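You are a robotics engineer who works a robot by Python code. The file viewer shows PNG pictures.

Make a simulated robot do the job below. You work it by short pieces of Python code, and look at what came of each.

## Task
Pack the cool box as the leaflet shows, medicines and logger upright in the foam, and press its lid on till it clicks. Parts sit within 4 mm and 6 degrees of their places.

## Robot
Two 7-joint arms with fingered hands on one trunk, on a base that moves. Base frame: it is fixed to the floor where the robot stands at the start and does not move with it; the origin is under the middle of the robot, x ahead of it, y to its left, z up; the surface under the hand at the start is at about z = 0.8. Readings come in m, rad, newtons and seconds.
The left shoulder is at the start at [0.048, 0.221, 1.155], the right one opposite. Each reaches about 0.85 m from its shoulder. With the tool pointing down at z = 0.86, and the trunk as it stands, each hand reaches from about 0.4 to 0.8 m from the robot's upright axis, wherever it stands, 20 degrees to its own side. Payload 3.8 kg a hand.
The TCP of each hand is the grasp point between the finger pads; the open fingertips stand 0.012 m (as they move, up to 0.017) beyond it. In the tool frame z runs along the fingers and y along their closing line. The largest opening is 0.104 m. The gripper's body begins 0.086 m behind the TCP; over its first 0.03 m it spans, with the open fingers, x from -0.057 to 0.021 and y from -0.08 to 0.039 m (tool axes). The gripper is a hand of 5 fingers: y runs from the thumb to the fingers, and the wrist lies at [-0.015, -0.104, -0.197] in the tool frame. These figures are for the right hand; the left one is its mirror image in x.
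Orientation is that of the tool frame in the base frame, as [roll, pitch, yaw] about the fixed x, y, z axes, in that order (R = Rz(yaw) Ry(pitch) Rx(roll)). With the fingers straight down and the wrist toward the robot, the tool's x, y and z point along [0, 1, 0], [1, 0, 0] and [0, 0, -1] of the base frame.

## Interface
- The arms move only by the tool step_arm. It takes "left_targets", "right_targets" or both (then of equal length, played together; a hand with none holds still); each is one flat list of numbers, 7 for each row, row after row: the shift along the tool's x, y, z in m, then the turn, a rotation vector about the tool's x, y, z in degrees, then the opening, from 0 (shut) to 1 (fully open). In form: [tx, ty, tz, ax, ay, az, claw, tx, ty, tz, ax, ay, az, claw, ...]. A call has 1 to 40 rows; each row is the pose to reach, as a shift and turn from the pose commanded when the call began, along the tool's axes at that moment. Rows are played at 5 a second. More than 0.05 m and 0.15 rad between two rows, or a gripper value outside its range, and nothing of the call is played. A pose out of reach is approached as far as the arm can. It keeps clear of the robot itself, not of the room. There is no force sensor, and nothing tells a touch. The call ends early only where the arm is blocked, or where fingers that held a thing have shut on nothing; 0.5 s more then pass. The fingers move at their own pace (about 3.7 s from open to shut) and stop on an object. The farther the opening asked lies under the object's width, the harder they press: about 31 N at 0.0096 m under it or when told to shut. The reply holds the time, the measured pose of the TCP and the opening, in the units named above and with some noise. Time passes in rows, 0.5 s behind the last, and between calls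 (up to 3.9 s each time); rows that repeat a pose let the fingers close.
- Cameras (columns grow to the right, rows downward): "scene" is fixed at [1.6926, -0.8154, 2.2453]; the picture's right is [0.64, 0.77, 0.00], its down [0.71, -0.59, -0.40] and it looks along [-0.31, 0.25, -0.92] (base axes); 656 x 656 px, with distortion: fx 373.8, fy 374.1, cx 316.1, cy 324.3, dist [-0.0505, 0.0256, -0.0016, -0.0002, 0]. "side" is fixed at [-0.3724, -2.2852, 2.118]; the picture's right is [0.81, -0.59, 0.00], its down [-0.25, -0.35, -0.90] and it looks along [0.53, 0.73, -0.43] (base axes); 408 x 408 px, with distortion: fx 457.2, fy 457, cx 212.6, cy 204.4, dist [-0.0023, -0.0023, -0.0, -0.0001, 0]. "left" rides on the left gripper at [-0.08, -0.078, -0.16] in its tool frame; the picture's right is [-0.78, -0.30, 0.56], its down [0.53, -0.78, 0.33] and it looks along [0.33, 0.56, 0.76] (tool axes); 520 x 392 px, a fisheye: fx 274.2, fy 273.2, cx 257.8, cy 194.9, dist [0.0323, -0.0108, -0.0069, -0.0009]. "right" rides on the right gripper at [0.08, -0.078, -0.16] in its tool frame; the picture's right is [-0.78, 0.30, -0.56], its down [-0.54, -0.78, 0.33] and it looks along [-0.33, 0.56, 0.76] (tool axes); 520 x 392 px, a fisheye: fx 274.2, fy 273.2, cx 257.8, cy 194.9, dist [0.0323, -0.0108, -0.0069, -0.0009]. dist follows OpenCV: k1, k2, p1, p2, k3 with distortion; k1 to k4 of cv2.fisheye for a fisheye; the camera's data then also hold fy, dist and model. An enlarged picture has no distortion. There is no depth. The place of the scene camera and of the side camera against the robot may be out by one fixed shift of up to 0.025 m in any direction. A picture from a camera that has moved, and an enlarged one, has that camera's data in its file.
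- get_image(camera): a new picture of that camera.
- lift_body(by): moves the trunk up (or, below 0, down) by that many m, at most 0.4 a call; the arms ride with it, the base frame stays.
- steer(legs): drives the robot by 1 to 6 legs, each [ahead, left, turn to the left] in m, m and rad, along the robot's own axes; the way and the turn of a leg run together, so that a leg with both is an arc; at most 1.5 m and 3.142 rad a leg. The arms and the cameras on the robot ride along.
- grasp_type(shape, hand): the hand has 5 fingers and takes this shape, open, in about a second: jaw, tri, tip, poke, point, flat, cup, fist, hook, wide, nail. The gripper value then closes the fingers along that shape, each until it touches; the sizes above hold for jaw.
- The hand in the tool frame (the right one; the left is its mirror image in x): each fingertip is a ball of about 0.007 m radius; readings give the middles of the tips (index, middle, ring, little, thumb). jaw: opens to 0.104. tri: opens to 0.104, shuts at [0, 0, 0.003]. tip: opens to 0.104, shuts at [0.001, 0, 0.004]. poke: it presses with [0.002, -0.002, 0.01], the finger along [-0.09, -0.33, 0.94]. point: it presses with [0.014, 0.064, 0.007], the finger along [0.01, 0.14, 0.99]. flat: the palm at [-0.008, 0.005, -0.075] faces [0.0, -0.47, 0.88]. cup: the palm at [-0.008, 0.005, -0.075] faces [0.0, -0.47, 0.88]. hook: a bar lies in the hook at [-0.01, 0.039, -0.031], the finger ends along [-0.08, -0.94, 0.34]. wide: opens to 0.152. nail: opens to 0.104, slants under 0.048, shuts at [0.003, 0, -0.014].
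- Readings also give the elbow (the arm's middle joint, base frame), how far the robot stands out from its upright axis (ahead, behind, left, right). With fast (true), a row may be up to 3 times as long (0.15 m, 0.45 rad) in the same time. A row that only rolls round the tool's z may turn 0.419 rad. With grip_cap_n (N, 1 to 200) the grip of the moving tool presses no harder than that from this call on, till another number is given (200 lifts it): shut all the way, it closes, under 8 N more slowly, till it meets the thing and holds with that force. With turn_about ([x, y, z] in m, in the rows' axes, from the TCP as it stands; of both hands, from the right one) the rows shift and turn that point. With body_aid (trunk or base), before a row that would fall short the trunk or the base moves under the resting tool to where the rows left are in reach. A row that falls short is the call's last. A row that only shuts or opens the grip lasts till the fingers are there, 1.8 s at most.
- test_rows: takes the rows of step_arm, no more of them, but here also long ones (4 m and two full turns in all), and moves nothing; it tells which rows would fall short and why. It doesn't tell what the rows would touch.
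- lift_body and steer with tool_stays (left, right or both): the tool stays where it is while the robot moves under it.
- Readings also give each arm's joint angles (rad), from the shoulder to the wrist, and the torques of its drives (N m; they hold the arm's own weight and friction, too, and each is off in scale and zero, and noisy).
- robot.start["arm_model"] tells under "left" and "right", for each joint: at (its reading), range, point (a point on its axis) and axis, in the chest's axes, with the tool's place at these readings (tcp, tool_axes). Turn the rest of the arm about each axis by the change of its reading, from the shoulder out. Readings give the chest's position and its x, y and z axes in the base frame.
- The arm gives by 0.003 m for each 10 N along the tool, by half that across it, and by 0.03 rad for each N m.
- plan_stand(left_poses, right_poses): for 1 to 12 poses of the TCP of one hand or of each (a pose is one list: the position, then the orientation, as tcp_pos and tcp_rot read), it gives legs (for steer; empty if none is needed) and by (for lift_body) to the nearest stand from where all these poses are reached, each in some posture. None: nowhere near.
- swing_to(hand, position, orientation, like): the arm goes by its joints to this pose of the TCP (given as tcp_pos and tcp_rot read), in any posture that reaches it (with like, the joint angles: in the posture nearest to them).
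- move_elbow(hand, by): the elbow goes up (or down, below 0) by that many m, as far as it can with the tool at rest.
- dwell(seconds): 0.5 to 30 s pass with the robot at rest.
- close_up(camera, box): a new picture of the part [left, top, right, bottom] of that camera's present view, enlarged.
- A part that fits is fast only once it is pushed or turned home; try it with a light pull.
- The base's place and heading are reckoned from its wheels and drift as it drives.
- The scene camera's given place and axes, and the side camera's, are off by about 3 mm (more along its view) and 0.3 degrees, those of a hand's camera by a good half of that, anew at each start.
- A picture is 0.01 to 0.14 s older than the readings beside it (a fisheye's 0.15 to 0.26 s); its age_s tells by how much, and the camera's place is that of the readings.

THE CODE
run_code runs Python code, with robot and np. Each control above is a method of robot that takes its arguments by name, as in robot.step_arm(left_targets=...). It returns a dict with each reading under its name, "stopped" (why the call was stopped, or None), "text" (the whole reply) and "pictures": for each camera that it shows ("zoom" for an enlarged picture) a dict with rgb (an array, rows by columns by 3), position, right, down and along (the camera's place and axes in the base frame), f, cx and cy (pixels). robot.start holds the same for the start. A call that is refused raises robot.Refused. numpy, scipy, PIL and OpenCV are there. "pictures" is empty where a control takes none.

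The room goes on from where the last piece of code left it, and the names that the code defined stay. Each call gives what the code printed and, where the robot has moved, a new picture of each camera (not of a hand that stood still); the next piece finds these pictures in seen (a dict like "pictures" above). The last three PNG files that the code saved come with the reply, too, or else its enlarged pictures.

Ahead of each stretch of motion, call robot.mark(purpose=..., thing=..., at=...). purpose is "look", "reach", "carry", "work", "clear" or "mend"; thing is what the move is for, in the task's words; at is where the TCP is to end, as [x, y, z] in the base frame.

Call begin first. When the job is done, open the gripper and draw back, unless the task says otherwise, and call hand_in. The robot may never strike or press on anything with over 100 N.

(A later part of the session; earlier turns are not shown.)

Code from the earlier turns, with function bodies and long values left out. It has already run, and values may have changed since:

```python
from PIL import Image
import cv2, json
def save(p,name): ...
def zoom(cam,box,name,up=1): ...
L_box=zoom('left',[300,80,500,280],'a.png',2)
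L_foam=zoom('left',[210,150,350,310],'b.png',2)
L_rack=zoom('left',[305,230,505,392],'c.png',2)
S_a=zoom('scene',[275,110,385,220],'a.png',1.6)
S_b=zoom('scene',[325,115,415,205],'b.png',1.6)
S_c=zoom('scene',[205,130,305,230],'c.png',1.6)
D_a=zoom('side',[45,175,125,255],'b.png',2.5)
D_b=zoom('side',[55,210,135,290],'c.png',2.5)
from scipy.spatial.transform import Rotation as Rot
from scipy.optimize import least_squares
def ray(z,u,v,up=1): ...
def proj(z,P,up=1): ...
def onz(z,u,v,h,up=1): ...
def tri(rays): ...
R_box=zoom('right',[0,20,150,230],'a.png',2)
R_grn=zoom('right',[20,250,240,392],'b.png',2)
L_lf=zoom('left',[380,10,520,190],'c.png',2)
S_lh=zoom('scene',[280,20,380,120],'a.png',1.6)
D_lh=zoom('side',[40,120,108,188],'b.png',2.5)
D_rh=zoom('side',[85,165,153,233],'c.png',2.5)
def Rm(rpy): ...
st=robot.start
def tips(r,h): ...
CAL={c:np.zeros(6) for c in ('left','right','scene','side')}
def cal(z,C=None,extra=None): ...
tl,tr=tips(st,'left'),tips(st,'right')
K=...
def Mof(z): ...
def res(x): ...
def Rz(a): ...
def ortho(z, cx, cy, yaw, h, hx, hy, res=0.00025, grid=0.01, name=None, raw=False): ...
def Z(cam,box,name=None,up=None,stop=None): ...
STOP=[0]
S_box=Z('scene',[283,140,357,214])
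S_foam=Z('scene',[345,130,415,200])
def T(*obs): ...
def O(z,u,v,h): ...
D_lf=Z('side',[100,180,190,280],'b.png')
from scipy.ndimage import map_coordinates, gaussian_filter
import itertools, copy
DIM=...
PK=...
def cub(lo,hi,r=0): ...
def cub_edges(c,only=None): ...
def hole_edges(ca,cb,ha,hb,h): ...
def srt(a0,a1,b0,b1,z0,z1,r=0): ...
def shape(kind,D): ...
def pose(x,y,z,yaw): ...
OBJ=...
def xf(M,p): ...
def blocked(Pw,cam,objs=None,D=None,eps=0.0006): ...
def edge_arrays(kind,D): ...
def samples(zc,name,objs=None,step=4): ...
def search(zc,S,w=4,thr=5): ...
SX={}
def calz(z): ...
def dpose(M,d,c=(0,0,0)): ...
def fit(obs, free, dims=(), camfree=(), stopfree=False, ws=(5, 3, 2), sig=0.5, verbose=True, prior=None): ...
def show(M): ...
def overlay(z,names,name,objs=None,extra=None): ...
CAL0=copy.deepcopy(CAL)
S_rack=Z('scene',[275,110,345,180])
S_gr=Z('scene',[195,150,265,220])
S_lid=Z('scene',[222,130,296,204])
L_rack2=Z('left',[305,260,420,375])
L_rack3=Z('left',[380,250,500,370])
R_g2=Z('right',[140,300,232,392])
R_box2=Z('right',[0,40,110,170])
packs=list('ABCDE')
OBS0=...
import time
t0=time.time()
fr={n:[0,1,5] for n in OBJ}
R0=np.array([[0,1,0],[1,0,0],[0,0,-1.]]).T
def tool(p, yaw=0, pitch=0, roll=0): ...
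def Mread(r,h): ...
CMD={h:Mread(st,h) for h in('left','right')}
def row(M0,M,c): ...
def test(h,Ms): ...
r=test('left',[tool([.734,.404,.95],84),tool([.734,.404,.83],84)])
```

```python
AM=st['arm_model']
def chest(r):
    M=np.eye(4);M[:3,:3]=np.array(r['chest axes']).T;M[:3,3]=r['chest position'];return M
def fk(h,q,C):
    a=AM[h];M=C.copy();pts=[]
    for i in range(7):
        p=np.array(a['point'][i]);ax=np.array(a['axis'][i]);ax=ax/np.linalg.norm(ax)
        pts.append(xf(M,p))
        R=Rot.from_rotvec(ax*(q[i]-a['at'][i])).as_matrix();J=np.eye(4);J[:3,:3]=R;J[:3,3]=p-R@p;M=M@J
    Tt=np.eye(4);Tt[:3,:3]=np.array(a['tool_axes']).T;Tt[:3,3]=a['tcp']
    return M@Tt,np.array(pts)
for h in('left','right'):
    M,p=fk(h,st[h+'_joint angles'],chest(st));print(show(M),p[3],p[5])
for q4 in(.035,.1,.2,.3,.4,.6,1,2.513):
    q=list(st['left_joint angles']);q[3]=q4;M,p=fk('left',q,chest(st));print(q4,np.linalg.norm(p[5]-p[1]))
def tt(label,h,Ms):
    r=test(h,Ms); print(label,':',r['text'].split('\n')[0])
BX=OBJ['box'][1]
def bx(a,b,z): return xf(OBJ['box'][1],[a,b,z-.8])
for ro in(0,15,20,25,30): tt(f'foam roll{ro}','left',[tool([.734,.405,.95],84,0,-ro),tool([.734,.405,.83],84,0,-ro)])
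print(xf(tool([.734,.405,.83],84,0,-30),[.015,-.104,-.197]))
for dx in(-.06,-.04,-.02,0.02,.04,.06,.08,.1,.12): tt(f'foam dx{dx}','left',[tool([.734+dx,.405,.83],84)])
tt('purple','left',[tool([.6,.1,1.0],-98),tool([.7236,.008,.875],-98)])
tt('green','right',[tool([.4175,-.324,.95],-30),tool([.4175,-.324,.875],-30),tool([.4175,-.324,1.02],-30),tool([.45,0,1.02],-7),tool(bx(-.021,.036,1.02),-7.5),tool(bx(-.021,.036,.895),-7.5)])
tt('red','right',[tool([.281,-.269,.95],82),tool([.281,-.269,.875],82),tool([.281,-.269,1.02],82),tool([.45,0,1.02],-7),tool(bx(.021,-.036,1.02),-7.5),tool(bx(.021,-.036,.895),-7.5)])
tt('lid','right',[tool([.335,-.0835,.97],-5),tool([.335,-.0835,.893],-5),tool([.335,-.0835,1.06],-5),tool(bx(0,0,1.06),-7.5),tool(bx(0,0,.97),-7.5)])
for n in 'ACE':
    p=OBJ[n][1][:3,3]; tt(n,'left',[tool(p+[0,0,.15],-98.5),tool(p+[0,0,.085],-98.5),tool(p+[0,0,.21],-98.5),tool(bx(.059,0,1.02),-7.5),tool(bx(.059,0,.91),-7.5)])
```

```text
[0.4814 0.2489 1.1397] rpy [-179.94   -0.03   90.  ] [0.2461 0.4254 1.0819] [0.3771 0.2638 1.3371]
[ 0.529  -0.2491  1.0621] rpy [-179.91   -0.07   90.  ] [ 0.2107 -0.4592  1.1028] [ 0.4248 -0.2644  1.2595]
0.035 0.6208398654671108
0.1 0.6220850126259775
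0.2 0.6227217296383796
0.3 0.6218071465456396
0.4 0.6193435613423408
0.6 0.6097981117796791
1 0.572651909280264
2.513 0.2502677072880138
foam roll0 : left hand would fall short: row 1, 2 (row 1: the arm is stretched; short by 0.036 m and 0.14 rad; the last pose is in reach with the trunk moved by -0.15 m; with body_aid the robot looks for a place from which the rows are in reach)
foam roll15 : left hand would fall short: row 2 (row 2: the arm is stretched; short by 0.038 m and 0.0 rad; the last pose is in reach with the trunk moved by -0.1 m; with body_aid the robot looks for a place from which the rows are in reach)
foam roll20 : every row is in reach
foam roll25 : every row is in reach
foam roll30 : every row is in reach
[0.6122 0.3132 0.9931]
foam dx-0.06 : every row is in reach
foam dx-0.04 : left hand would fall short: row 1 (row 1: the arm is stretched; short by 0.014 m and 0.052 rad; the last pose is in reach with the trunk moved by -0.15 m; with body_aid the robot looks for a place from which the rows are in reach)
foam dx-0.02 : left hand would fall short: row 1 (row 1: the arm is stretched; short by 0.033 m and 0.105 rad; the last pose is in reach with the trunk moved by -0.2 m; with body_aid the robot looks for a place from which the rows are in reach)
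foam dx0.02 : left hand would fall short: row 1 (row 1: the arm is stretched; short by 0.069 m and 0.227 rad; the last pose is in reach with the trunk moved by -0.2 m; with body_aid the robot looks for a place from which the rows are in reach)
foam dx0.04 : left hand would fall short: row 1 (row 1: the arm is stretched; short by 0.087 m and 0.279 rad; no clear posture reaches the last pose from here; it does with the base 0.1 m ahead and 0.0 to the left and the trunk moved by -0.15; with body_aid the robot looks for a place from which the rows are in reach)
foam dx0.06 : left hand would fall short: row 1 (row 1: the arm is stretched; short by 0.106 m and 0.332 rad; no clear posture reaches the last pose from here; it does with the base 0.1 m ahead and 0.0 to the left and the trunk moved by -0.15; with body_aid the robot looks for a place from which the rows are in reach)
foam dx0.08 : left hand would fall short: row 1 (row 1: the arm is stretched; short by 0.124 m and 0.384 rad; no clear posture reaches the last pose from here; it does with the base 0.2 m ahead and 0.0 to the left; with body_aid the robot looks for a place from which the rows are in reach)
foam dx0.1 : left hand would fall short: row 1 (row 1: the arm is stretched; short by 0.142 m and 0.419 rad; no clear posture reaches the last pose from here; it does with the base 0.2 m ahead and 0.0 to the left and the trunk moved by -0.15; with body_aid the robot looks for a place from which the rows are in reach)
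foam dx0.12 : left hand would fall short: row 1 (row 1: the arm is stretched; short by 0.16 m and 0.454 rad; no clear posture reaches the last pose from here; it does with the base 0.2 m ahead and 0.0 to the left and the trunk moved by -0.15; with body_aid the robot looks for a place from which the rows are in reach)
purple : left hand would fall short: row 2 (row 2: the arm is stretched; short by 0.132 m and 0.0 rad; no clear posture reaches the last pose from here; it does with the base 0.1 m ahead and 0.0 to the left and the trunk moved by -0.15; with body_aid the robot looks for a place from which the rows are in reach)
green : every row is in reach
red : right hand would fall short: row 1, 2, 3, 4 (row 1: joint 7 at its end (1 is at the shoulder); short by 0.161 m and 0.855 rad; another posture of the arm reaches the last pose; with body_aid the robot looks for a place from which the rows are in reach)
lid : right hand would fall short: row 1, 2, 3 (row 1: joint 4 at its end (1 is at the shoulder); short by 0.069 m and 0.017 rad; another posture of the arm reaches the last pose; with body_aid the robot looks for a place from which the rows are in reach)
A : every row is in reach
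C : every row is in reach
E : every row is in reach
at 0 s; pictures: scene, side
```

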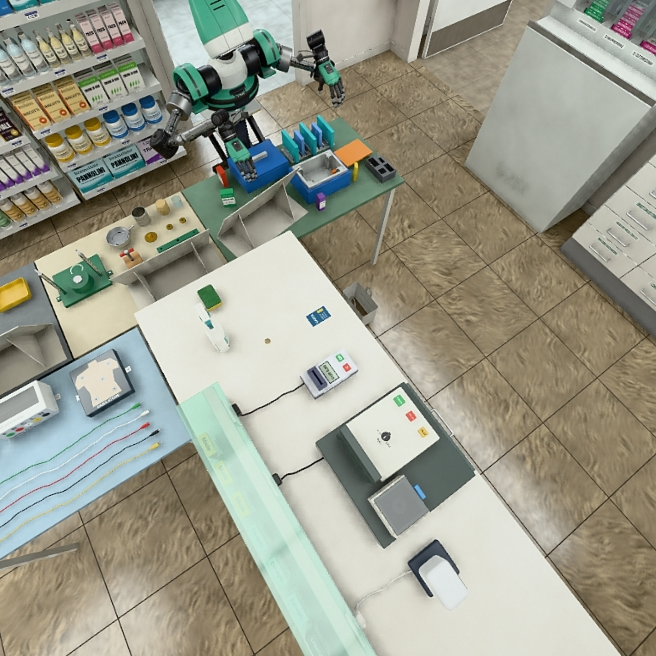

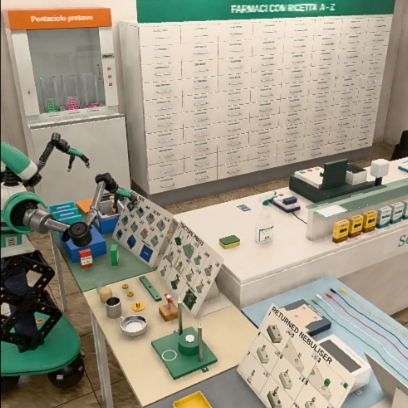

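```python
def rod(ax,a):
    Kx=np.array([[0,-ax[2],ax[1]],[ax[2],0,-ax[0]],[-ax[1],ax[0],0]]);return np.eye(3)+np.sin(a)*Kx+(1-np.cos(a))*Kx@Kx
AMn={h:dict(p=np.array(AM[h]['point']),ax=np.array(AM[h]['axis'])/np.linalg.norm(AM[h]['axis'],axis=1)[:,None],at=np.array(AM[h]['at']),rg=np.array(AM[h]['range'])) for h in('left','right')}
for h in AMn:
    Tt=np.eye(4);U,_,Vt=np.linalg.svd(np.array(AM[h]['tool_axes']).T);Tt[:3,:3]=U@Vt;Tt[:3,3]=AM[h]['tcp'];AMn[h]['T']=Tt
def fk(h,q,C):
    a=AMn[h];R=C[:3,:3].copy();t=C[:3,3].copy();pts=[];axs=[]
    for i in range(7):
        pts.append(R@a['p'][i]+t);axs.append(R@a['ax'][i]);Ri=rod(a['ax'][i],q[i]-a['at'][i]);t=t+R@(a['p'][i]-Ri@a['p'][i]);R=R@Ri
    M=np.eye(4);M[:3,:3]=R;M[:3,3]=t
    return M@a['T'],np.array(pts),np.array(axs)
def jac(h,q,C):
    M,p,ax=fk(h,q,C);return M,p,np.r_[np.cross(ax,M[:3,3]-p).T,ax.T]
def err6(M,Mt): return np.r_[Mt[:3,3]-M[:3,3],Rot.from_matrix(Mt[:3,:3]@M[:3,:3].T).as_rotvec()]
def ik(h,Mt,q,C,n=40):
    q=np.array(q,float)
    for _ in range(n):
        M,p,J=jac(h,q,C);e=err6(M,Mt)
        if np.abs(e).max()<1e-4: return q,True
        dq=J.T@np.linalg.solve(J@J.T+1e-5*np.eye(6),e);q+=dq*min(1,0.3/np.abs(dq).max())
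    return q,False
def interp(M0,M1,s):
    M=np.eye(4);M[:3,3]=M0[:3,3]*(1-s)+M1[:3,3]*s
    M[:3,:3]=Rot.from_rotvec(s*Rot.from_matrix(M1[:3,:3]@M0[:3,:3].T).as_rotvec()).as_matrix()@M0[:3,:3];return M
def margin(h,q): rg=AMn[h]['rg'];m=np.minimum(q-rg[:,0],rg[:,1]-q);return m
def family(h,Mt,q0,C,label=''):
    M0=fk(h,q0,C)[0];q=np.array(q0,float)
    for s in np.linspace(0,1,15)[1:]: q,ok=ik(h,interp(M0,Mt,s),q,C)
    p=fk(h,q,C)[1]; w=xf(Mt,[.015 if h=='left' else -.015,-.104,-.197]); d=np.linalg.norm(w-p[1])
    if not ok: print(label,'no ik, d',round(d,3)); return []
    out=[]
    for sg in(1,-1):
        qq=q.copy();pv=None;o=[]
        for _ in range(45):
            M,p,J=jac(h,qq,C);nv=np.linalg.svd(J)[2][-1]
            if pv is None: nv=nv*sg*np.sign(nv[2])
            elif nv@pv<0: nv=-nv
            pv=nv;o.append((qq.copy(),p[3]));qq,ok=ik(h,Mt,qq+0.1*nv,C)
            if not ok: break
        out=o[::-1] if sg==1 else out+o[1:]
    f=[(q,e) for q,e in out if margin(h,q).min()>0.03]
    if not f:
        q,e=max(out,key=lambda a:margin(h,a[0]).min());print(label,'d',round(d,3),'INFEASIBLE',np.round(q,2));return []
    print(label,'d',round(d,3),'wrist',np.round(w,3),'n',len(f),*[f"\n     elbow {np.round(e,2)} q {np.round(q,2)}" for q,e in(f[0],f[-1])])
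    return f
C0=chest(st);qL=st['left_joint angles'];qR=st['right_joint angles']
family('left',tool([.734,.405,.83],84,0,-25),qL,C0,'foam');
family('left',tool(bx(0,0,.843),-7.5,0,-25),qL,C0,'foam place');
family('right',tool([.4175,-.324,.878],-30),qR,C0,'green');
family('right',tool(bx(-.021,.036,.895),-7.5),qR,C0,'green place');
for ro in(-20,0,20): family('right',tool([.281,-.269,.878],82,0,ro),qR,C0,f'red{ro}');
for ro in(-20,0,20): family('right',tool([.281,-.269,.878],-98,0,ro),qR,C0,f'red-98 {ro}');
for ro in(0,25): family('right',tool([.281,-.269,.878],-8,0,ro),qR,C0,f'red-8 {ro}');
family('left',tool([.281,-.269,.878],-98),qL,C0,'red L');
family('left',tool([.4175,-.324,.878],-30),qL,C0,'green L');
family('left',tool([.335,-.0835,.893],-5),qL,C0,'lid L');
family('left',tool([.7236,.008,.875],-8,0,-20),qL,C0,'purple L');
family('left',tool([.686,.271,.878],54,0,-10),qL,C0,'logger L');
for n in 'AE': family('left',tool(OBJ[n][1][:3,3]+[0,0,.085],-98.5),qL,C0,n);
family('right',tool(OBJ['A'][1][:3,3]+[0,0,.085],81.5),qR,C0,'A right');
```

```text
foam d 0.605 wrist [0.627 0.312 1.002] n 69 
     elbow [0.34 0.21 1.13] q [ 1.67 -0.13  2.24  0.67 -2.81 -0.56  1.68] 
     elbow [0.33 0.31 1.14] q [ 1.72  0.38 -2.47  0.67  1.46 -0.86  2.22]
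foam place d 0.476 wrist [0.503 0.219 1.015] n 46 
     elbow [0.2  0.13 0.92] q [ 0.6  -0.34  0.3   1.6   0.14 -1.47 -0.21] 
     elbow [0.29 0.37 1.22] q [ 2.06  0.59 -2.51  1.6   1.41 -0.12  1.25]
green d 0.291 wrist [ 0.32  -0.285  1.075] n 43 
     elbow [ 0.05 -0.42  0.94] q [ 0.01  0.77  0.05  2.37 -2.81  1.68 -2.23] 
     elbow [ 0.1  -0.51  1.16] q [ 2.35  1.49 -2.52  2.37 -2.43  1.27 -1.55]
green place d 0.565 wrist [0.473 0.147 1.092] n 22 
     elbow [ 0.31 -0.13  1.05] q [ 1.26 -0.21 -1.15  1.06 -2.81  1.53 -1.95] 
     elbow [ 0.31 -0.1   1.23] q [ 2.06 -0.35 -2.33  1.06 -1.5   0.95 -1.55]
red-20 d 0.236 INFEASIBLE [ 2.22  2.34 -2.31  2.56 -1.57  1.12 -4.45]
red0 d 0.291 INFEASIBLE [ 2.78  2.38 -2.62  2.37 -1.58  1.65 -4.16]
red20 d 0.354 INFEASIBLE [ 3.14  2.5  -2.84  2.13 -1.57  2.02 -3.94]
red-98 -20 d 0.316 wrist [ 0.348 -0.173  1.068] n 8 
     elbow [ 0.22 -0.46  1.17] q [ 1.89  1.03 -2.06  2.27 -1.55  1.96 -0.3 ] 
     elbow [ 0.24 -0.42  1.25] q [ 2.28  0.83 -2.49  2.27 -1.38  1.68 -0.33]
red-98 0 d 0.252 INFEASIBLE [ 1.78  1.12 -1.98  2.5  -1.84  1.99 -0.03]
red-98 20 d 0.204 INFEASIBLE [ 1.66  1.13 -2.03  2.67 -2.23  2.07  0.25]
red-8 0 d 0.159 INFEASIBLE [ 1.73  2.03 -2.13  2.83 -2.68  1.11 -1.97]
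red-8 25 d 0.204 INFEASIBLE [ 2.23  2.71 -2.4   2.68 -2.07  1.03 -2.79]
red L d 0.477 wrist [ 0.31  -0.168  1.075] n 36 
     elbow [0.18 0.1  0.93] q [ 0.6  -0.36 -0.98  1.59  0.57 -1.56 -0.48] 
     elbow [0.28 0.09 1.27] q [ 2.23 -0.37 -2.17  1.59  2.58 -0.24 -0.48]
green L d 0.565 INFEASIBLE [ 1.43 -0.45 -1.57  1.06  0.73 -1.22  1.1 ]
lid L d 0.343 wrist [ 0.233 -0.059  1.09 ] n 39 
     elbow [0.03 0.1  0.89] q [-0.01 -0.34 -0.92  2.17 -0.75 -1.73  0.39] 
     elbow [0.2  0.1  1.38] q [ 2.75 -0.35 -2.22  2.17  1.39 -0.68  2.43]
purple L d 0.604 wrist [0.632 0.103 1.055] n 44 
     elbow [0.3  0.13 1.04] q [ 1.19 -0.35  0.38  0.69 -0.12 -1.07 -0.05] 
     elbow [0.34 0.21 1.17] q [ 1.83  0.02 -2.49  0.69  2.65 -0.45  0.22]
logger L d 0.544 wrist [0.585 0.216 1.069] n 47 
     elbow [0.28 0.13 0.99] q [ 0.99 -0.37  0.51  1.21 -0.9  -1.26  0.68] 
     elbow [0.32 0.32 1.23] q [ 2.05  0.41 -2.5   1.21  1.43 -0.91  1.94]
A d 0.33 wrist [0.371 0.22  1.087] n 40 
     elbow [0.13 0.34 0.9 ] q [ 0.33  0.42 -0.17  2.22  1.23 -1.92 -0.88] 
     elbow [0.2  0.46 1.24] q [ 2.35  0.99 -2.51  2.22  2.29 -0.65 -1.12]
E d 0.419 wrist [0.403 0.434 1.087] n 44 
     elbow [0.1  0.44 0.96] q [ 0.24  0.8   0.2   1.86  1.56 -1.97 -1.34] 
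     elbow [0.09 0.51 1.16] q [ 2.44  1.5  -2.53  1.86  2.22 -1.27 -1.56]
A right d 0.381 wrist [0.34  0.015 1.087] n 21 
     elbow [ 0.31 -0.31  1.07] q [ 1.39  0.42 -1.49  2.02 -1.96  1.01 -2.96] 
     elbow [ 0.29 -0.21  1.33] q [ 2.39  0.03 -2.35  2.02 -1.24  0.07 -2.91]
at 0 s; pictures: none, as the robot has not moved
```

```python
ML=CMD['left'];MLi=np.linalg.inv(ML)
def Tt_(*o): p,e=T(*o);return np.round(xf(MLi,p)*1000,1),e
print('th tip',Tt_((D_lh,435,763),(S_lh,415,762)))
print('th IP',Tt_((D_lh,446,714),(S_lh,422,720)))
print('ix tip',Tt_((D_lh,724,706),(S_lh,573,905)))
print('ix DIP',Tt_((D_lh,711,678),(S_lh,568,867)))
print('ix PIP',Tt_((D_lh,687,628),(S_lh,555,805)))
print('ix MCP',Tt_((D_lh,634,530),(S_lh,532,692)))
print('md DIP',Tt_((D_lh,724,658),(S_lh,615,866)))
print('md PIP',Tt_((D_lh,712,594),(S_lh,617,795)))
def onx(z,u,v,x):
    o,d=ray(cal(z),u,v,z['up']);o=xf(MLi,o);d=MLi[:3,:3]@d;return np.round((o+d*(x-o[0])/d[0])*1000,1)
print('th MCP',onx(D_lh,465,635,0),'base',onx(D_lh,490,525,0))
D_h2=Z('side',[55,135,123,203]);
im=Image.fromarray(D_h2['rgb']).crop((40,90,240,250)).resize((1000,800),Image.LANCZOS);im.save('a.png')
L_f=Z('left',[160,110,320,270],'b.png');L_t=Z('left',[220,250,340,370],'c.png')
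print(proj(cal(L_f),tl,2),proj(cal(L_t),tl,2))
```

```text
th tip (array([  0.3, -59. ,   2.7]), [0.0, 0.0])
th IP (array([ -1. , -53.1, -18.3]), [1.4, 1.4])
ix tip (array([-6.7, 57.6,  2.6]), [0.1, 0.1])
ix DIP (array([ -6.8,  53.1, -11.3]), [0.9, 0.9])
ix PIP (array([ -8.6,  44.9, -35.3]), [1.3, 1.3])
ix MCP (array([ -9.8,  29. , -78.6]), [0.4, 0.4])
md DIP (array([  9.5,  65.6, -11.8]), [0.5, 0.5])
md PIP (array([ 10.2,  63.3, -40.6]), [1.8, 1.8])
th MCP [  0.  -40.4 -47. ] base [  0.  -24.7 -89.2]
[[ 592.4834  471.4648]
 [ 506.1106  535.2313]
 [ 385.8637  578.232 ]
 [ 216.2446  606.2527]
 [ 876.7736 1400.5969]] [[ 282.4349 -474.9373]
 [ 185.1367 -403.1048]
 [  49.6795 -354.6649]
 [-141.3951 -323.0998]
 [ 602.6856  571.7228]]
at 0 s; pictures: a.png, b.png, c.png
```

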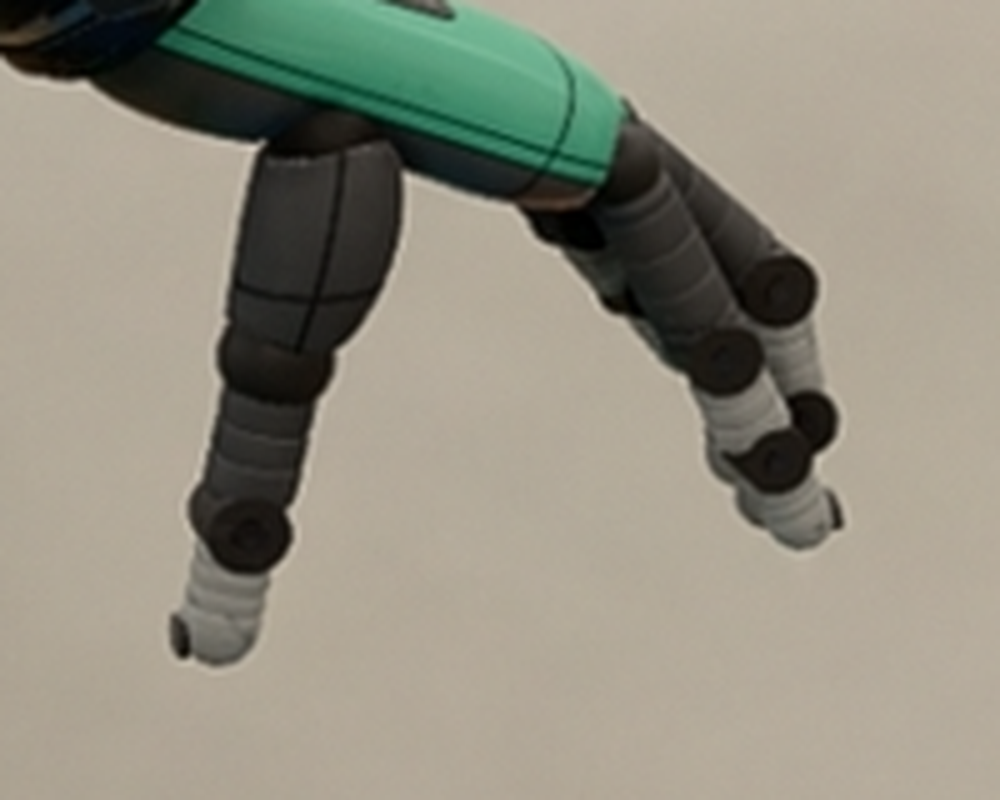

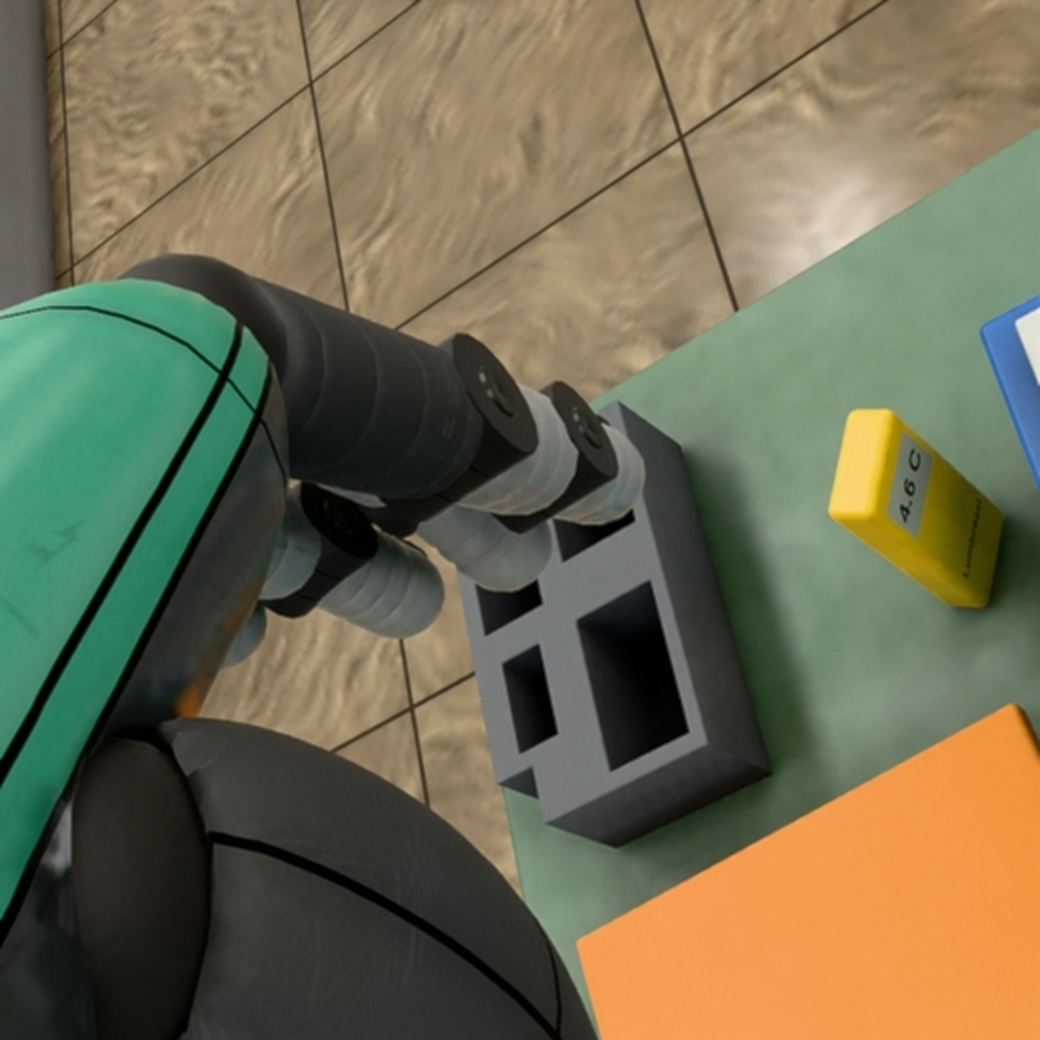

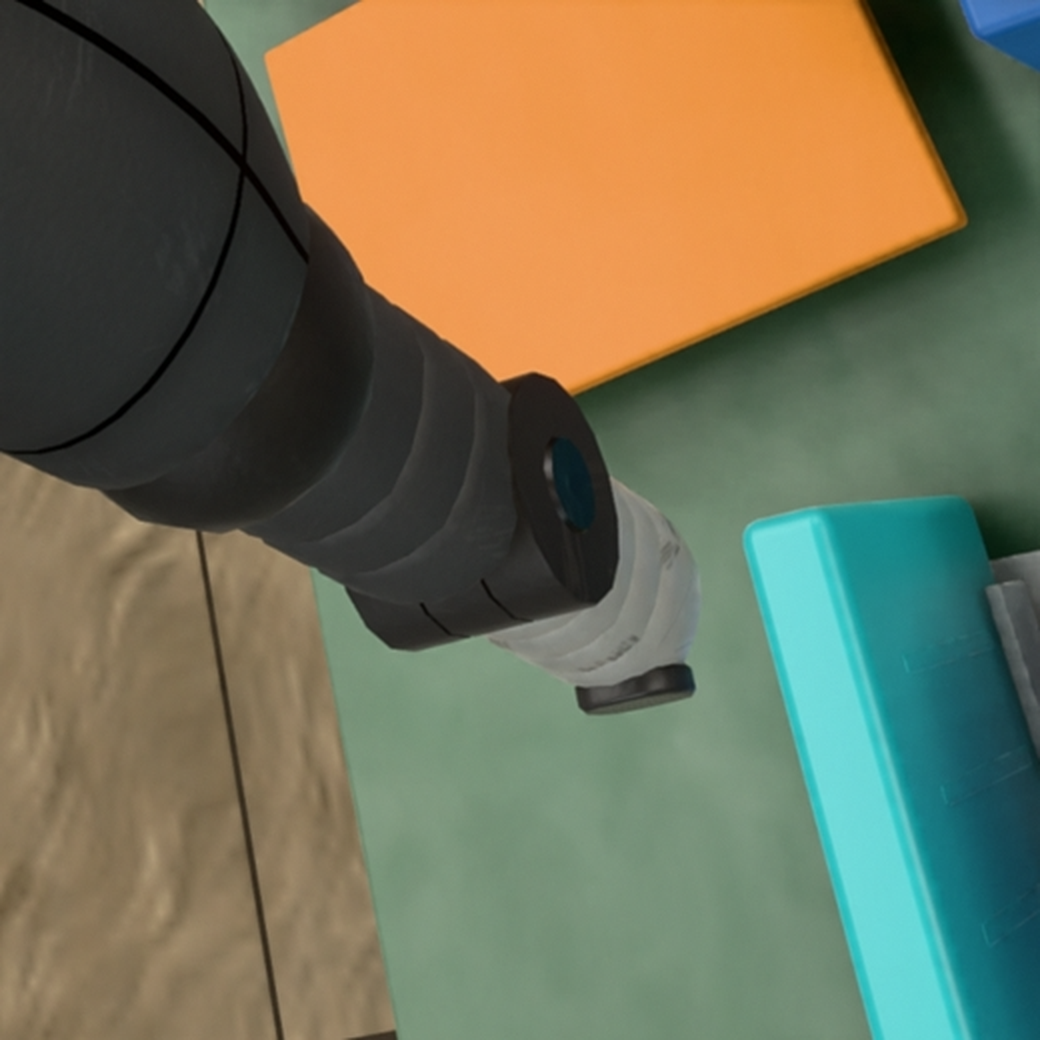

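```python
MRi=np.linalg.inv(CMD['right'])
def Tr_(*o): p,e=T(*o);return np.round(xf(MRi,p)*1000,1),e
print('lt tip',Tr_((D_rh,783,593),(S_c,424,513)))
print('lt DIP',Tr_((D_rh,764,573),(S_c,408,482)))
print('lt PIP',Tr_((D_rh,737,537),(S_c,382,432)))
print('lt MCP',Tr_((D_rh,686,465),(S_c,335,343)))
BXi=np.linalg.inv(OBJ['box'][1])
for uv in[(209,491),(224,516),(181,537),(170,512)]: print('key',xf(BXi,O(L_box,*uv,.880)))
print('rib foot',xf(BXi,T((L_box,511,434),(L_lf,342,957))[0]))
for h in(.808,.810,.812,.814,.816): print(h,xf(BXi,O(L_box,554,401,h)),xf(BXi,O(L_box,248,561,h)),xf(BXi,O(S_a,380,579,h)),xf(BXi,O(S_a,510,578,h)))
FM=OBJ['foam'][1]
for b0 in(-.004,-.008,-.012):
  for ro in(18,20,22,25):
    G=tool(xf(FM,[0,b0,.0335]),83.93,5,-ro); w=xf(G,[.015,-.104,-.197]); Gb=np.linalg.inv(FM)@G
    print(b0,ro,'d',round(np.linalg.norm(w-[.048,.2216,1.155]),3),'little PIP',xf(Gb,[.046,.042,-.056])+[0,0,.813])
print(xf(Gb,np.array(st['left_fingertips'])*[1,.86,1]))
```

```text
lt tip (array([-43.7,  56.5, -19. ]), [0.3, 0.3])
lt DIP (array([-44.2,  49.2, -29.4]), [0.3, 0.3])
lt PIP (array([-45.7,  38.8, -47.5]), [1.0, 1.0])
lt MCP (array([-48.2,  20.8, -80.7]), [0.8, 0.8])
key [0.0443 0.052  0.08  ]
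key [0.0281 0.0509 0.08  ]
key [0.0279 0.0729 0.08  ]
key [0.0434 0.0726 0.08  ]
rib foot [-0.1957  0.0347  0.4989]
0.808 [ 0.0451 -0.1027  0.008 ] [0.035 0.053 0.008] [-0.0802  0.0214  0.008 ] [-0.0425  0.0831  0.008 ]
0.81 [ 0.0441 -0.1021  0.01  ] [0.034 0.053 0.01 ] [-0.0784  0.0203  0.01  ] [-0.0408  0.0819  0.01  ]
0.812 [ 0.0431 -0.1015  0.012 ] [0.0331 0.0529 0.012 ] [-0.0767  0.0192  0.012 ] [-0.039   0.0807  0.012 ]
0.814 [ 0.0421 -0.101   0.014 ] [0.0322 0.0528 0.014 ] [-0.0749  0.0181  0.014 ] [-0.0373  0.0796  0.014 ]
0.816 [ 0.0412 -0.1004  0.016 ] [0.0312 0.0527 0.016 ] [-0.0731  0.017   0.016 ] [-0.0356  0.0784  0.016 ]
-0.004 18 d 0.625 little PIP [0.0384 0.0571 0.8891]
-0.004 20 d 0.619 little PIP [0.0386 0.0584 0.8869]
-0.004 22 d 0.614 little PIP [0.0388 0.0596 0.8847]
-0.004 25 d 0.607 little PIP [0.0391 0.0614 0.8814]
-0.008 18 d 0.628 little PIP [0.0384 0.0531 0.8891]
-0.008 20 d 0.623 little PIP [0.0386 0.0544 0.8869]
-0.008 22 d 0.618 little PIP [0.0388 0.0556 0.8847]
-0.008 25 d 0.611 little PIP [0.0391 0.0574 0.8814]
-0.012 18 d 0.632 little PIP [0.0384 0.0491 0.8891]
-0.012 20 d 0.627 little PIP [0.0386 0.0504 0.8869]
-0.012 22 d 0.622 little PIP [0.0388 0.0516 0.8847]
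-0.012 25 d 0.614 little PIP [0.0391 0.0534 0.8814]
[[ 0.0497 -0.0184  0.0369]
 [ 0.0512 -0.0041  0.0288]
 [ 0.0528  0.0139  0.0268]
 [ 0.0496  0.0352  0.0373]
 [-0.05   -0.0127  0.0274]]
at 0 s; pictures: none, as the robot has not moved
```

```python
DIM['fl']=.019
LAST=[st]; CLAW={'left':1.0,'right':1.0}; LOG=[]
for h in CMD: CMD[h][:3,:3]=R0
def mkpath(M0,c0,wps,v=0.035,w=0.125,blend=0.03,nmin=2,acc=2.5):
    # wps: list of (M,claw[,speed]); smooth rows through the waypoints with rounded corners
    Ms=[M0]+[a[0] for a in wps];cs=[c0]+[a[1] for a in wps];vs=[a[2] if len(a)>2 else v for a in wps]
    du=[]
    for i in range(len(wps)):
        e=err6(Ms[i],Ms[i+1]);du.append(max(np.linalg.norm(e[:3])/vs[i],np.linalg.norm(e[3:])/w,abs(cs[i+1]-cs[i])/0.06,1e-3))
    U=np.r_[0,np.cumsum(du)];Tn=U[-1]
    def at(u):
        u=min(max(u,0),Tn);i=min(np.searchsorted(U,u,side='right')-1,len(du)-1);s=(u-U[i])/du[i]
        return interp(Ms[i],Ms[i+1],s),cs[i]*(1-s)+cs[i+1]*s
    acc=min(acc,max(Tn,1.0));n=max(nmin,int(np.ceil(Tn+acc-0.3)));out=[]
    for k in range(1,n+1):
        u=k*(Tn+acc)/n;sm=[at(x) for x in np.linspace(u-acc,u,13)]
        M=np.eye(4);M[:3,3]=np.mean([a[0][:3,3] for a in sm],0);M[:3,:3]=Rot.from_matrix([a[0][:3,:3] for a in sm]).mean().as_matrix()
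        out.append((M,float(np.clip(np.mean([a[1] for a in sm]),0,1))))
    return out
def flat(h,rows): return [float(x) for M,c in rows for x in row(CMD[h],M,c)]
def report(r,hs):
    for h in hs:
        e=err6(CMD[h],Mread(r,h))
        print(h,'tcp',r[h+'_tcp_pos'],'err mm',np.round(e[:3]*1000,1),'deg',np.round(np.degrees(e[3:]),2),'w',r[h+'_grip_width'],'elbow',r[h+'_elbow'])
        print('  q',r[h+'_joint angles'],'tau',r[h+'_joint torques']);print('  tips',r[h+'_fingertips'])
    print('  chest',r['chest position'],'stopped',r['stopped'],'t',r.get('clock'))
def play(rows,dry=False,**kw):
    n=max(len(v) for v in rows.values())
    rows={h:v+[v[-1]]*(n-len(v)) for h,v in rows.items()}
    assert n<=40,n
    a={h+'_targets':flat(h,v) for h,v in rows.items()}
    t=robot.test_rows(**a)['text']
    if dry or 'every row is in reach' not in t:
        print(n,'rows:',t.split('\n')[0]); 
        if not dry: raise RuntimeError('not in reach')
        return
    r=robot.step_arm(**a,**kw);STOP[0]+=1;LAST[0]=r
    for h,v in rows.items(): CMD[h]=v[-1][0].copy();CLAW[h]=v[-1][1]
    LOG.append((STOP[0],{h:CMD[h].copy() for h in CMD},{k:v for k,v in r.items() if k!='pictures'}))
    report(r,list(rows))
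    if r['stopped']: print(r['text']); raise RuntimeError('stopped')
    return r
def go(h,wps,dry=False,hold=0,cap=None,**kw):
    rows=mkpath(CMD[h],CLAW[h],wps,**kw);rows+= [rows[-1]]*hold
    return play({h:rows},dry,**({'grip_cap_n':cap} if cap else {}))
def up(M,dz,dx=0,dy=0): M=M.copy();M[:3,3]+=[dx,dy,dz];return M
Gf=tool(xf(OBJ['foam'][1],[0,.002,.0314]),83.93,3,-22)
go('left',[(up(Gf,.05),1)],dry=True);go('left',[(up(Gf,.05),1),(Gf,1)],dry=True)
robot.mark(purpose='reach',thing='foam',at=Gf[:3,3].tolist())
r=robot.grasp_type(shape='tri',hand='left');STOP[0]+=1;LAST[0]=r;print(r['text'])
Z('side',[40,120,108,188],'a.png');
```

```text
15 rows: every row is in reach
16 rows: every row is in reach
clock: 0.9
left_tcp_pos: [0.4814, 0.2487, 1.1391]
left_tcp_rot: [-3.141, -0.001, 1.571]
left_grip_width: 0.102
left_shape: tri
left_fingertips: [[-0.0082, 0.0581, 0.0032], [0.0094, 0.0589, 0.0039], [0.0248, -0.0083, -0.0497], [0.037, -0.0084, -0.0555], [0.0001, -0.0585, 0.0018]]
left_joint angles: [1.216, 0.808, -0.363, 2.032, 1.002, -2.011, 0.641]
left_joint torques: [13.18, 2.52, 5.08, 1.15, -0.49, 0.58, 0.0]
left_elbow: [0.2447, 0.425, 1.0817]
right_tcp_pos: [0.5285, -0.2492, 1.062]
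right_tcp_rot: [3.139, 0.001, 1.57]
right_grip_width: 0.1039
right_shape: jaw
right_fingertips: [[0.0071, 0.0584, 0.0033], [-0.0102, 0.0584, 0.0046], [-0.0283, 0.0594, -0.0005], [-0.043, 0.0573, -0.0193], [-0.0001, -0.0588, 0.0014]]
right_joint angles: [1.26, 1.021, -0.731, 1.97, -2.08, 1.604, -2.429]
right_joint torques: [14.02, 2.98, 7.74, 0.44, -0.65, -0.64, 0.07]
right_elbow: [0.212, -0.4611, 1.1003]
trunk travel left (down, up): [-0.232, 0.224]
robot x, y, heading: [-0.001, 0.0037, -0.001]
stands out: [0.605, 0.316, 0.505, 0.539]
chest position: [0.0088, 0.0005, 1.1606]
chest axes: [[0.9912, 0.0, -0.1326], [0.0, 1.0, 0.0], [0.1326, 0.0, 0.9912]]
at 1 s; pictures: scene, side, a.png
```

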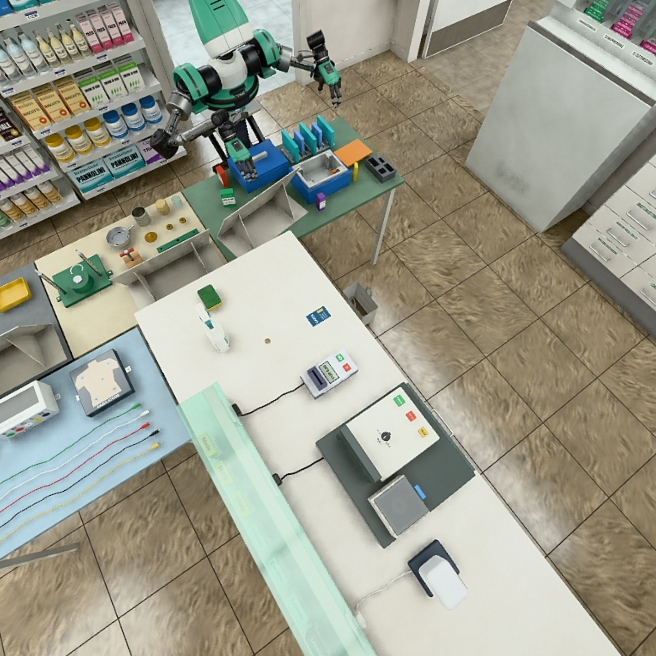

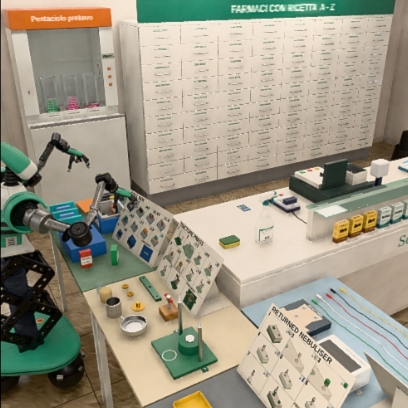

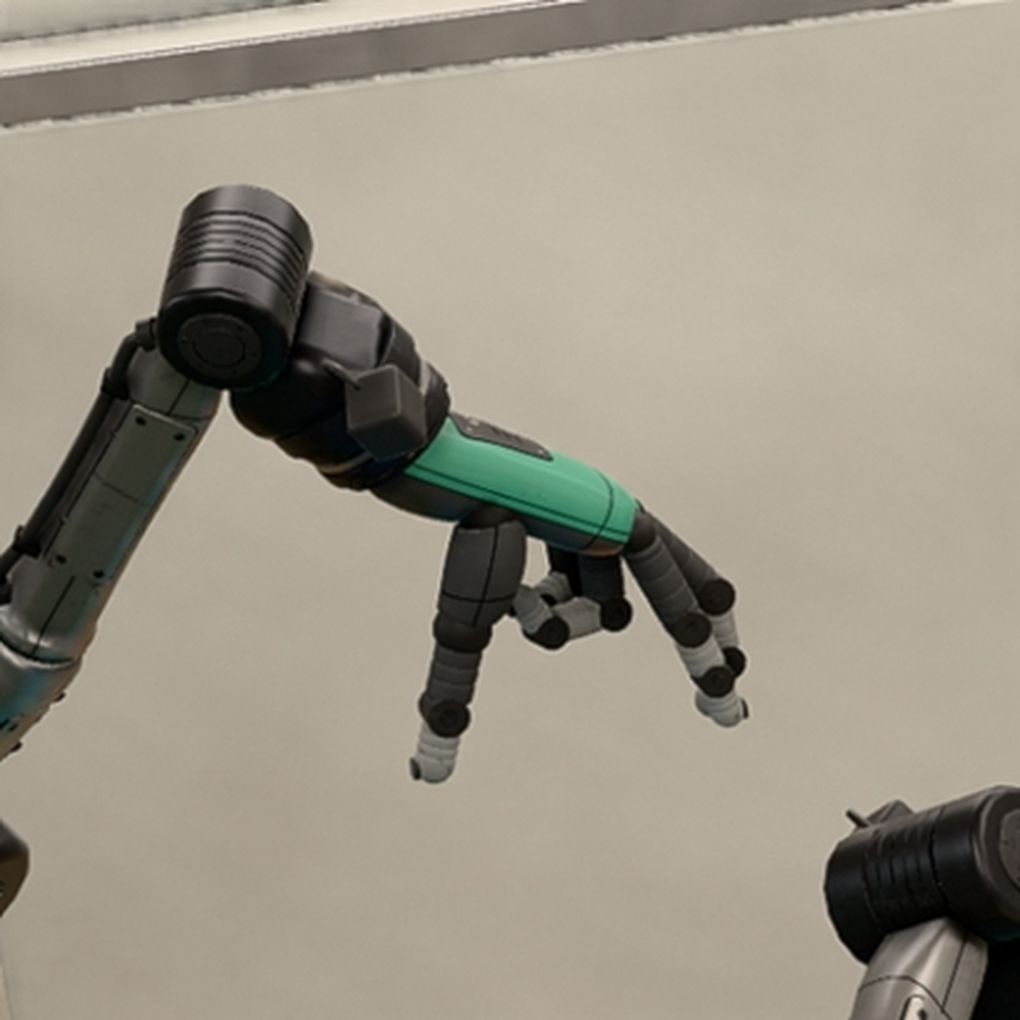

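```python
D1=Z('side',[50,125,118,193]); S1=Z('scene',[300,60,370,130],'b.png')
Image.fromarray(D1['rgb']).crop((100,150,260,310)).resize((960,960),Image.LANCZOS).save('a.png')
print('ring PIP',onx(D_lh,612,610,.029),'DIP',onx(D_lh,549,631,.026),'little PIP',onx(D_lh,560,578,.043))
print(proj(cal(D1),tips(LAST[0],'left'))*6-[600,900])
```

```text
ring PIP [ 29.   29.3 -33.8] DIP [ 26.    1.7 -31.7] little PIP [ 43.   14.7 -46.3]
[[781.1842 616.9761]
 [745.3693 589.3056]
 [284.8572 343.2247]
 [252.7287 289.747 ]
 [ 84.0244 742.4708]]
at 1 s; pictures: b.png, a.png
```

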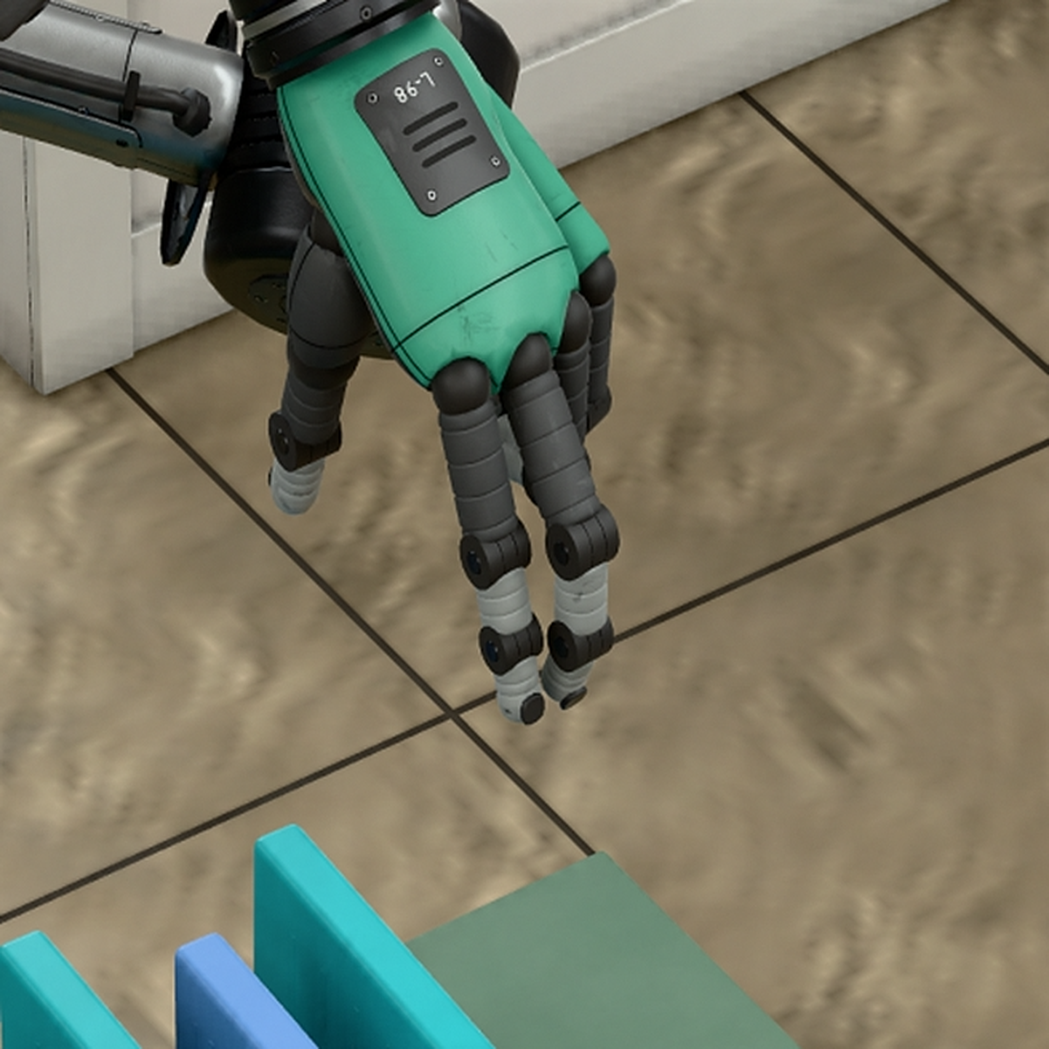

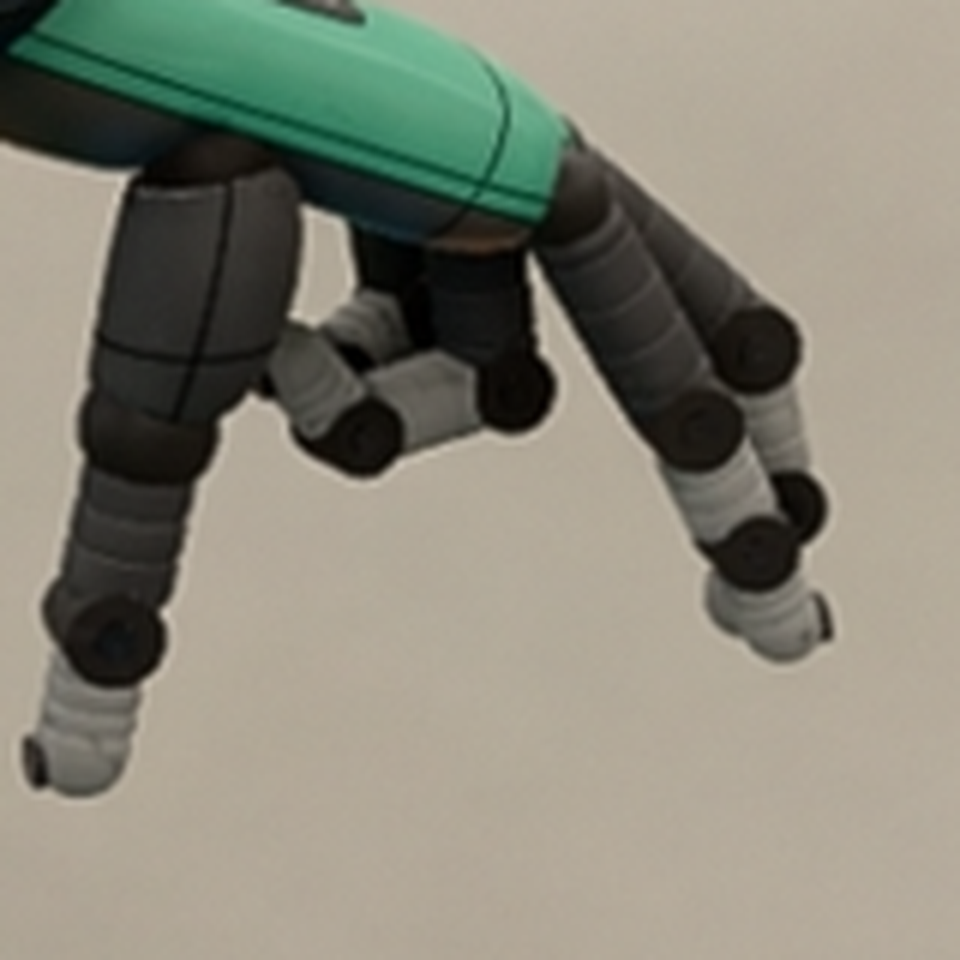

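```python
Gf=tool(xf(OBJ['foam'][1],[0,.001,.035]),83.93,3,-22)
robot.mark(purpose='reach',thing='foam',at=Gf[:3,3].tolist())
r=go('left',[(up(Gf,.10,-.01),1),(up(Gf,.04),1,.025)])
def boxof(cam,Pw,pad=12,minw=None):
    z=robot.get_image(camera=cam)['pictures'][cam]; z=dict(z);z['cam']=cam;zc=cal(z)
    Pc=(np.asarray(Pw)-zc['position'])@Mof(zc);Kk=np.array([[z['f'],0,z['cx']],[0,z['fy'],z['cy']],[0,0,1.]])
    if z['model']=='fisheye': uv=cv2.fisheye.projectPoints(Pc[None],np.zeros(3),np.zeros(3),Kk,np.array(z['dist']))[0].reshape(-1,2)
    else: uv=cv2.projectPoints(Pc,np.zeros(3),np.zeros(3),Kk,np.array(z['dist']))[0].reshape(-1,2)
    H,W=z['rgb'].shape[:2];lo=uv.min(0)-pad;hi=uv.max(0)+pad
    if minw: c=(lo+hi)/2;hw=np.maximum((hi-lo)/2,minw/2);lo,hi=c-hw,c+hw
    return [max(0,lo[0]),max(0,lo[1]),min(W,hi[0]),min(H,hi[1])]
def corners(n):
    S=shape(OBJ[n][0],DIM)[0];lo=np.min([s[0] for s in S],0);hi=np.max([s[1] for s in S],0)
    return xf(OBJ[n][1],np.array(list(itertools.product(*zip(lo,hi)))))
def look(cam,names,name=None,pad=None):
    z=Z(cam,boxof(cam,np.concatenate([corners(n) for n in names]),pad or (10 if cam in('left','right') else 4),80 if cam!='side' else 60),name)
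    z['objs']=copy.deepcopy(OBJ); return z
l1=look('left',['foam']);overlay(l1,['foam'],'a.png')
```

```text
left tcp [0.7341, 0.4046, 0.8744] err mm [ 1.4 -0.9 -0.6] deg [0.19 0.17 0.15] w 0.102 elbow [0.3028, 0.3141, 1.0507]
  q [1.248, 0.401, -0.749, 0.716, 0.099, -1.312, 1.785] tau [19.25, 2.51, 3.06, 5.11, -0.92, 0.17, 0.06]
  tips [[-0.0082, 0.0581, 0.0032], [0.0094, 0.0589, 0.0039], [0.0248, -0.0083, -0.0554], [0.0356, -0.0081, -0.0624], [-0.0003, -0.0595, 0.0018]]
  chest [0.009, 0.0003, 1.1592] stopped None t 4.8
at 5 s; pictures: scene, left, side, a.png
```

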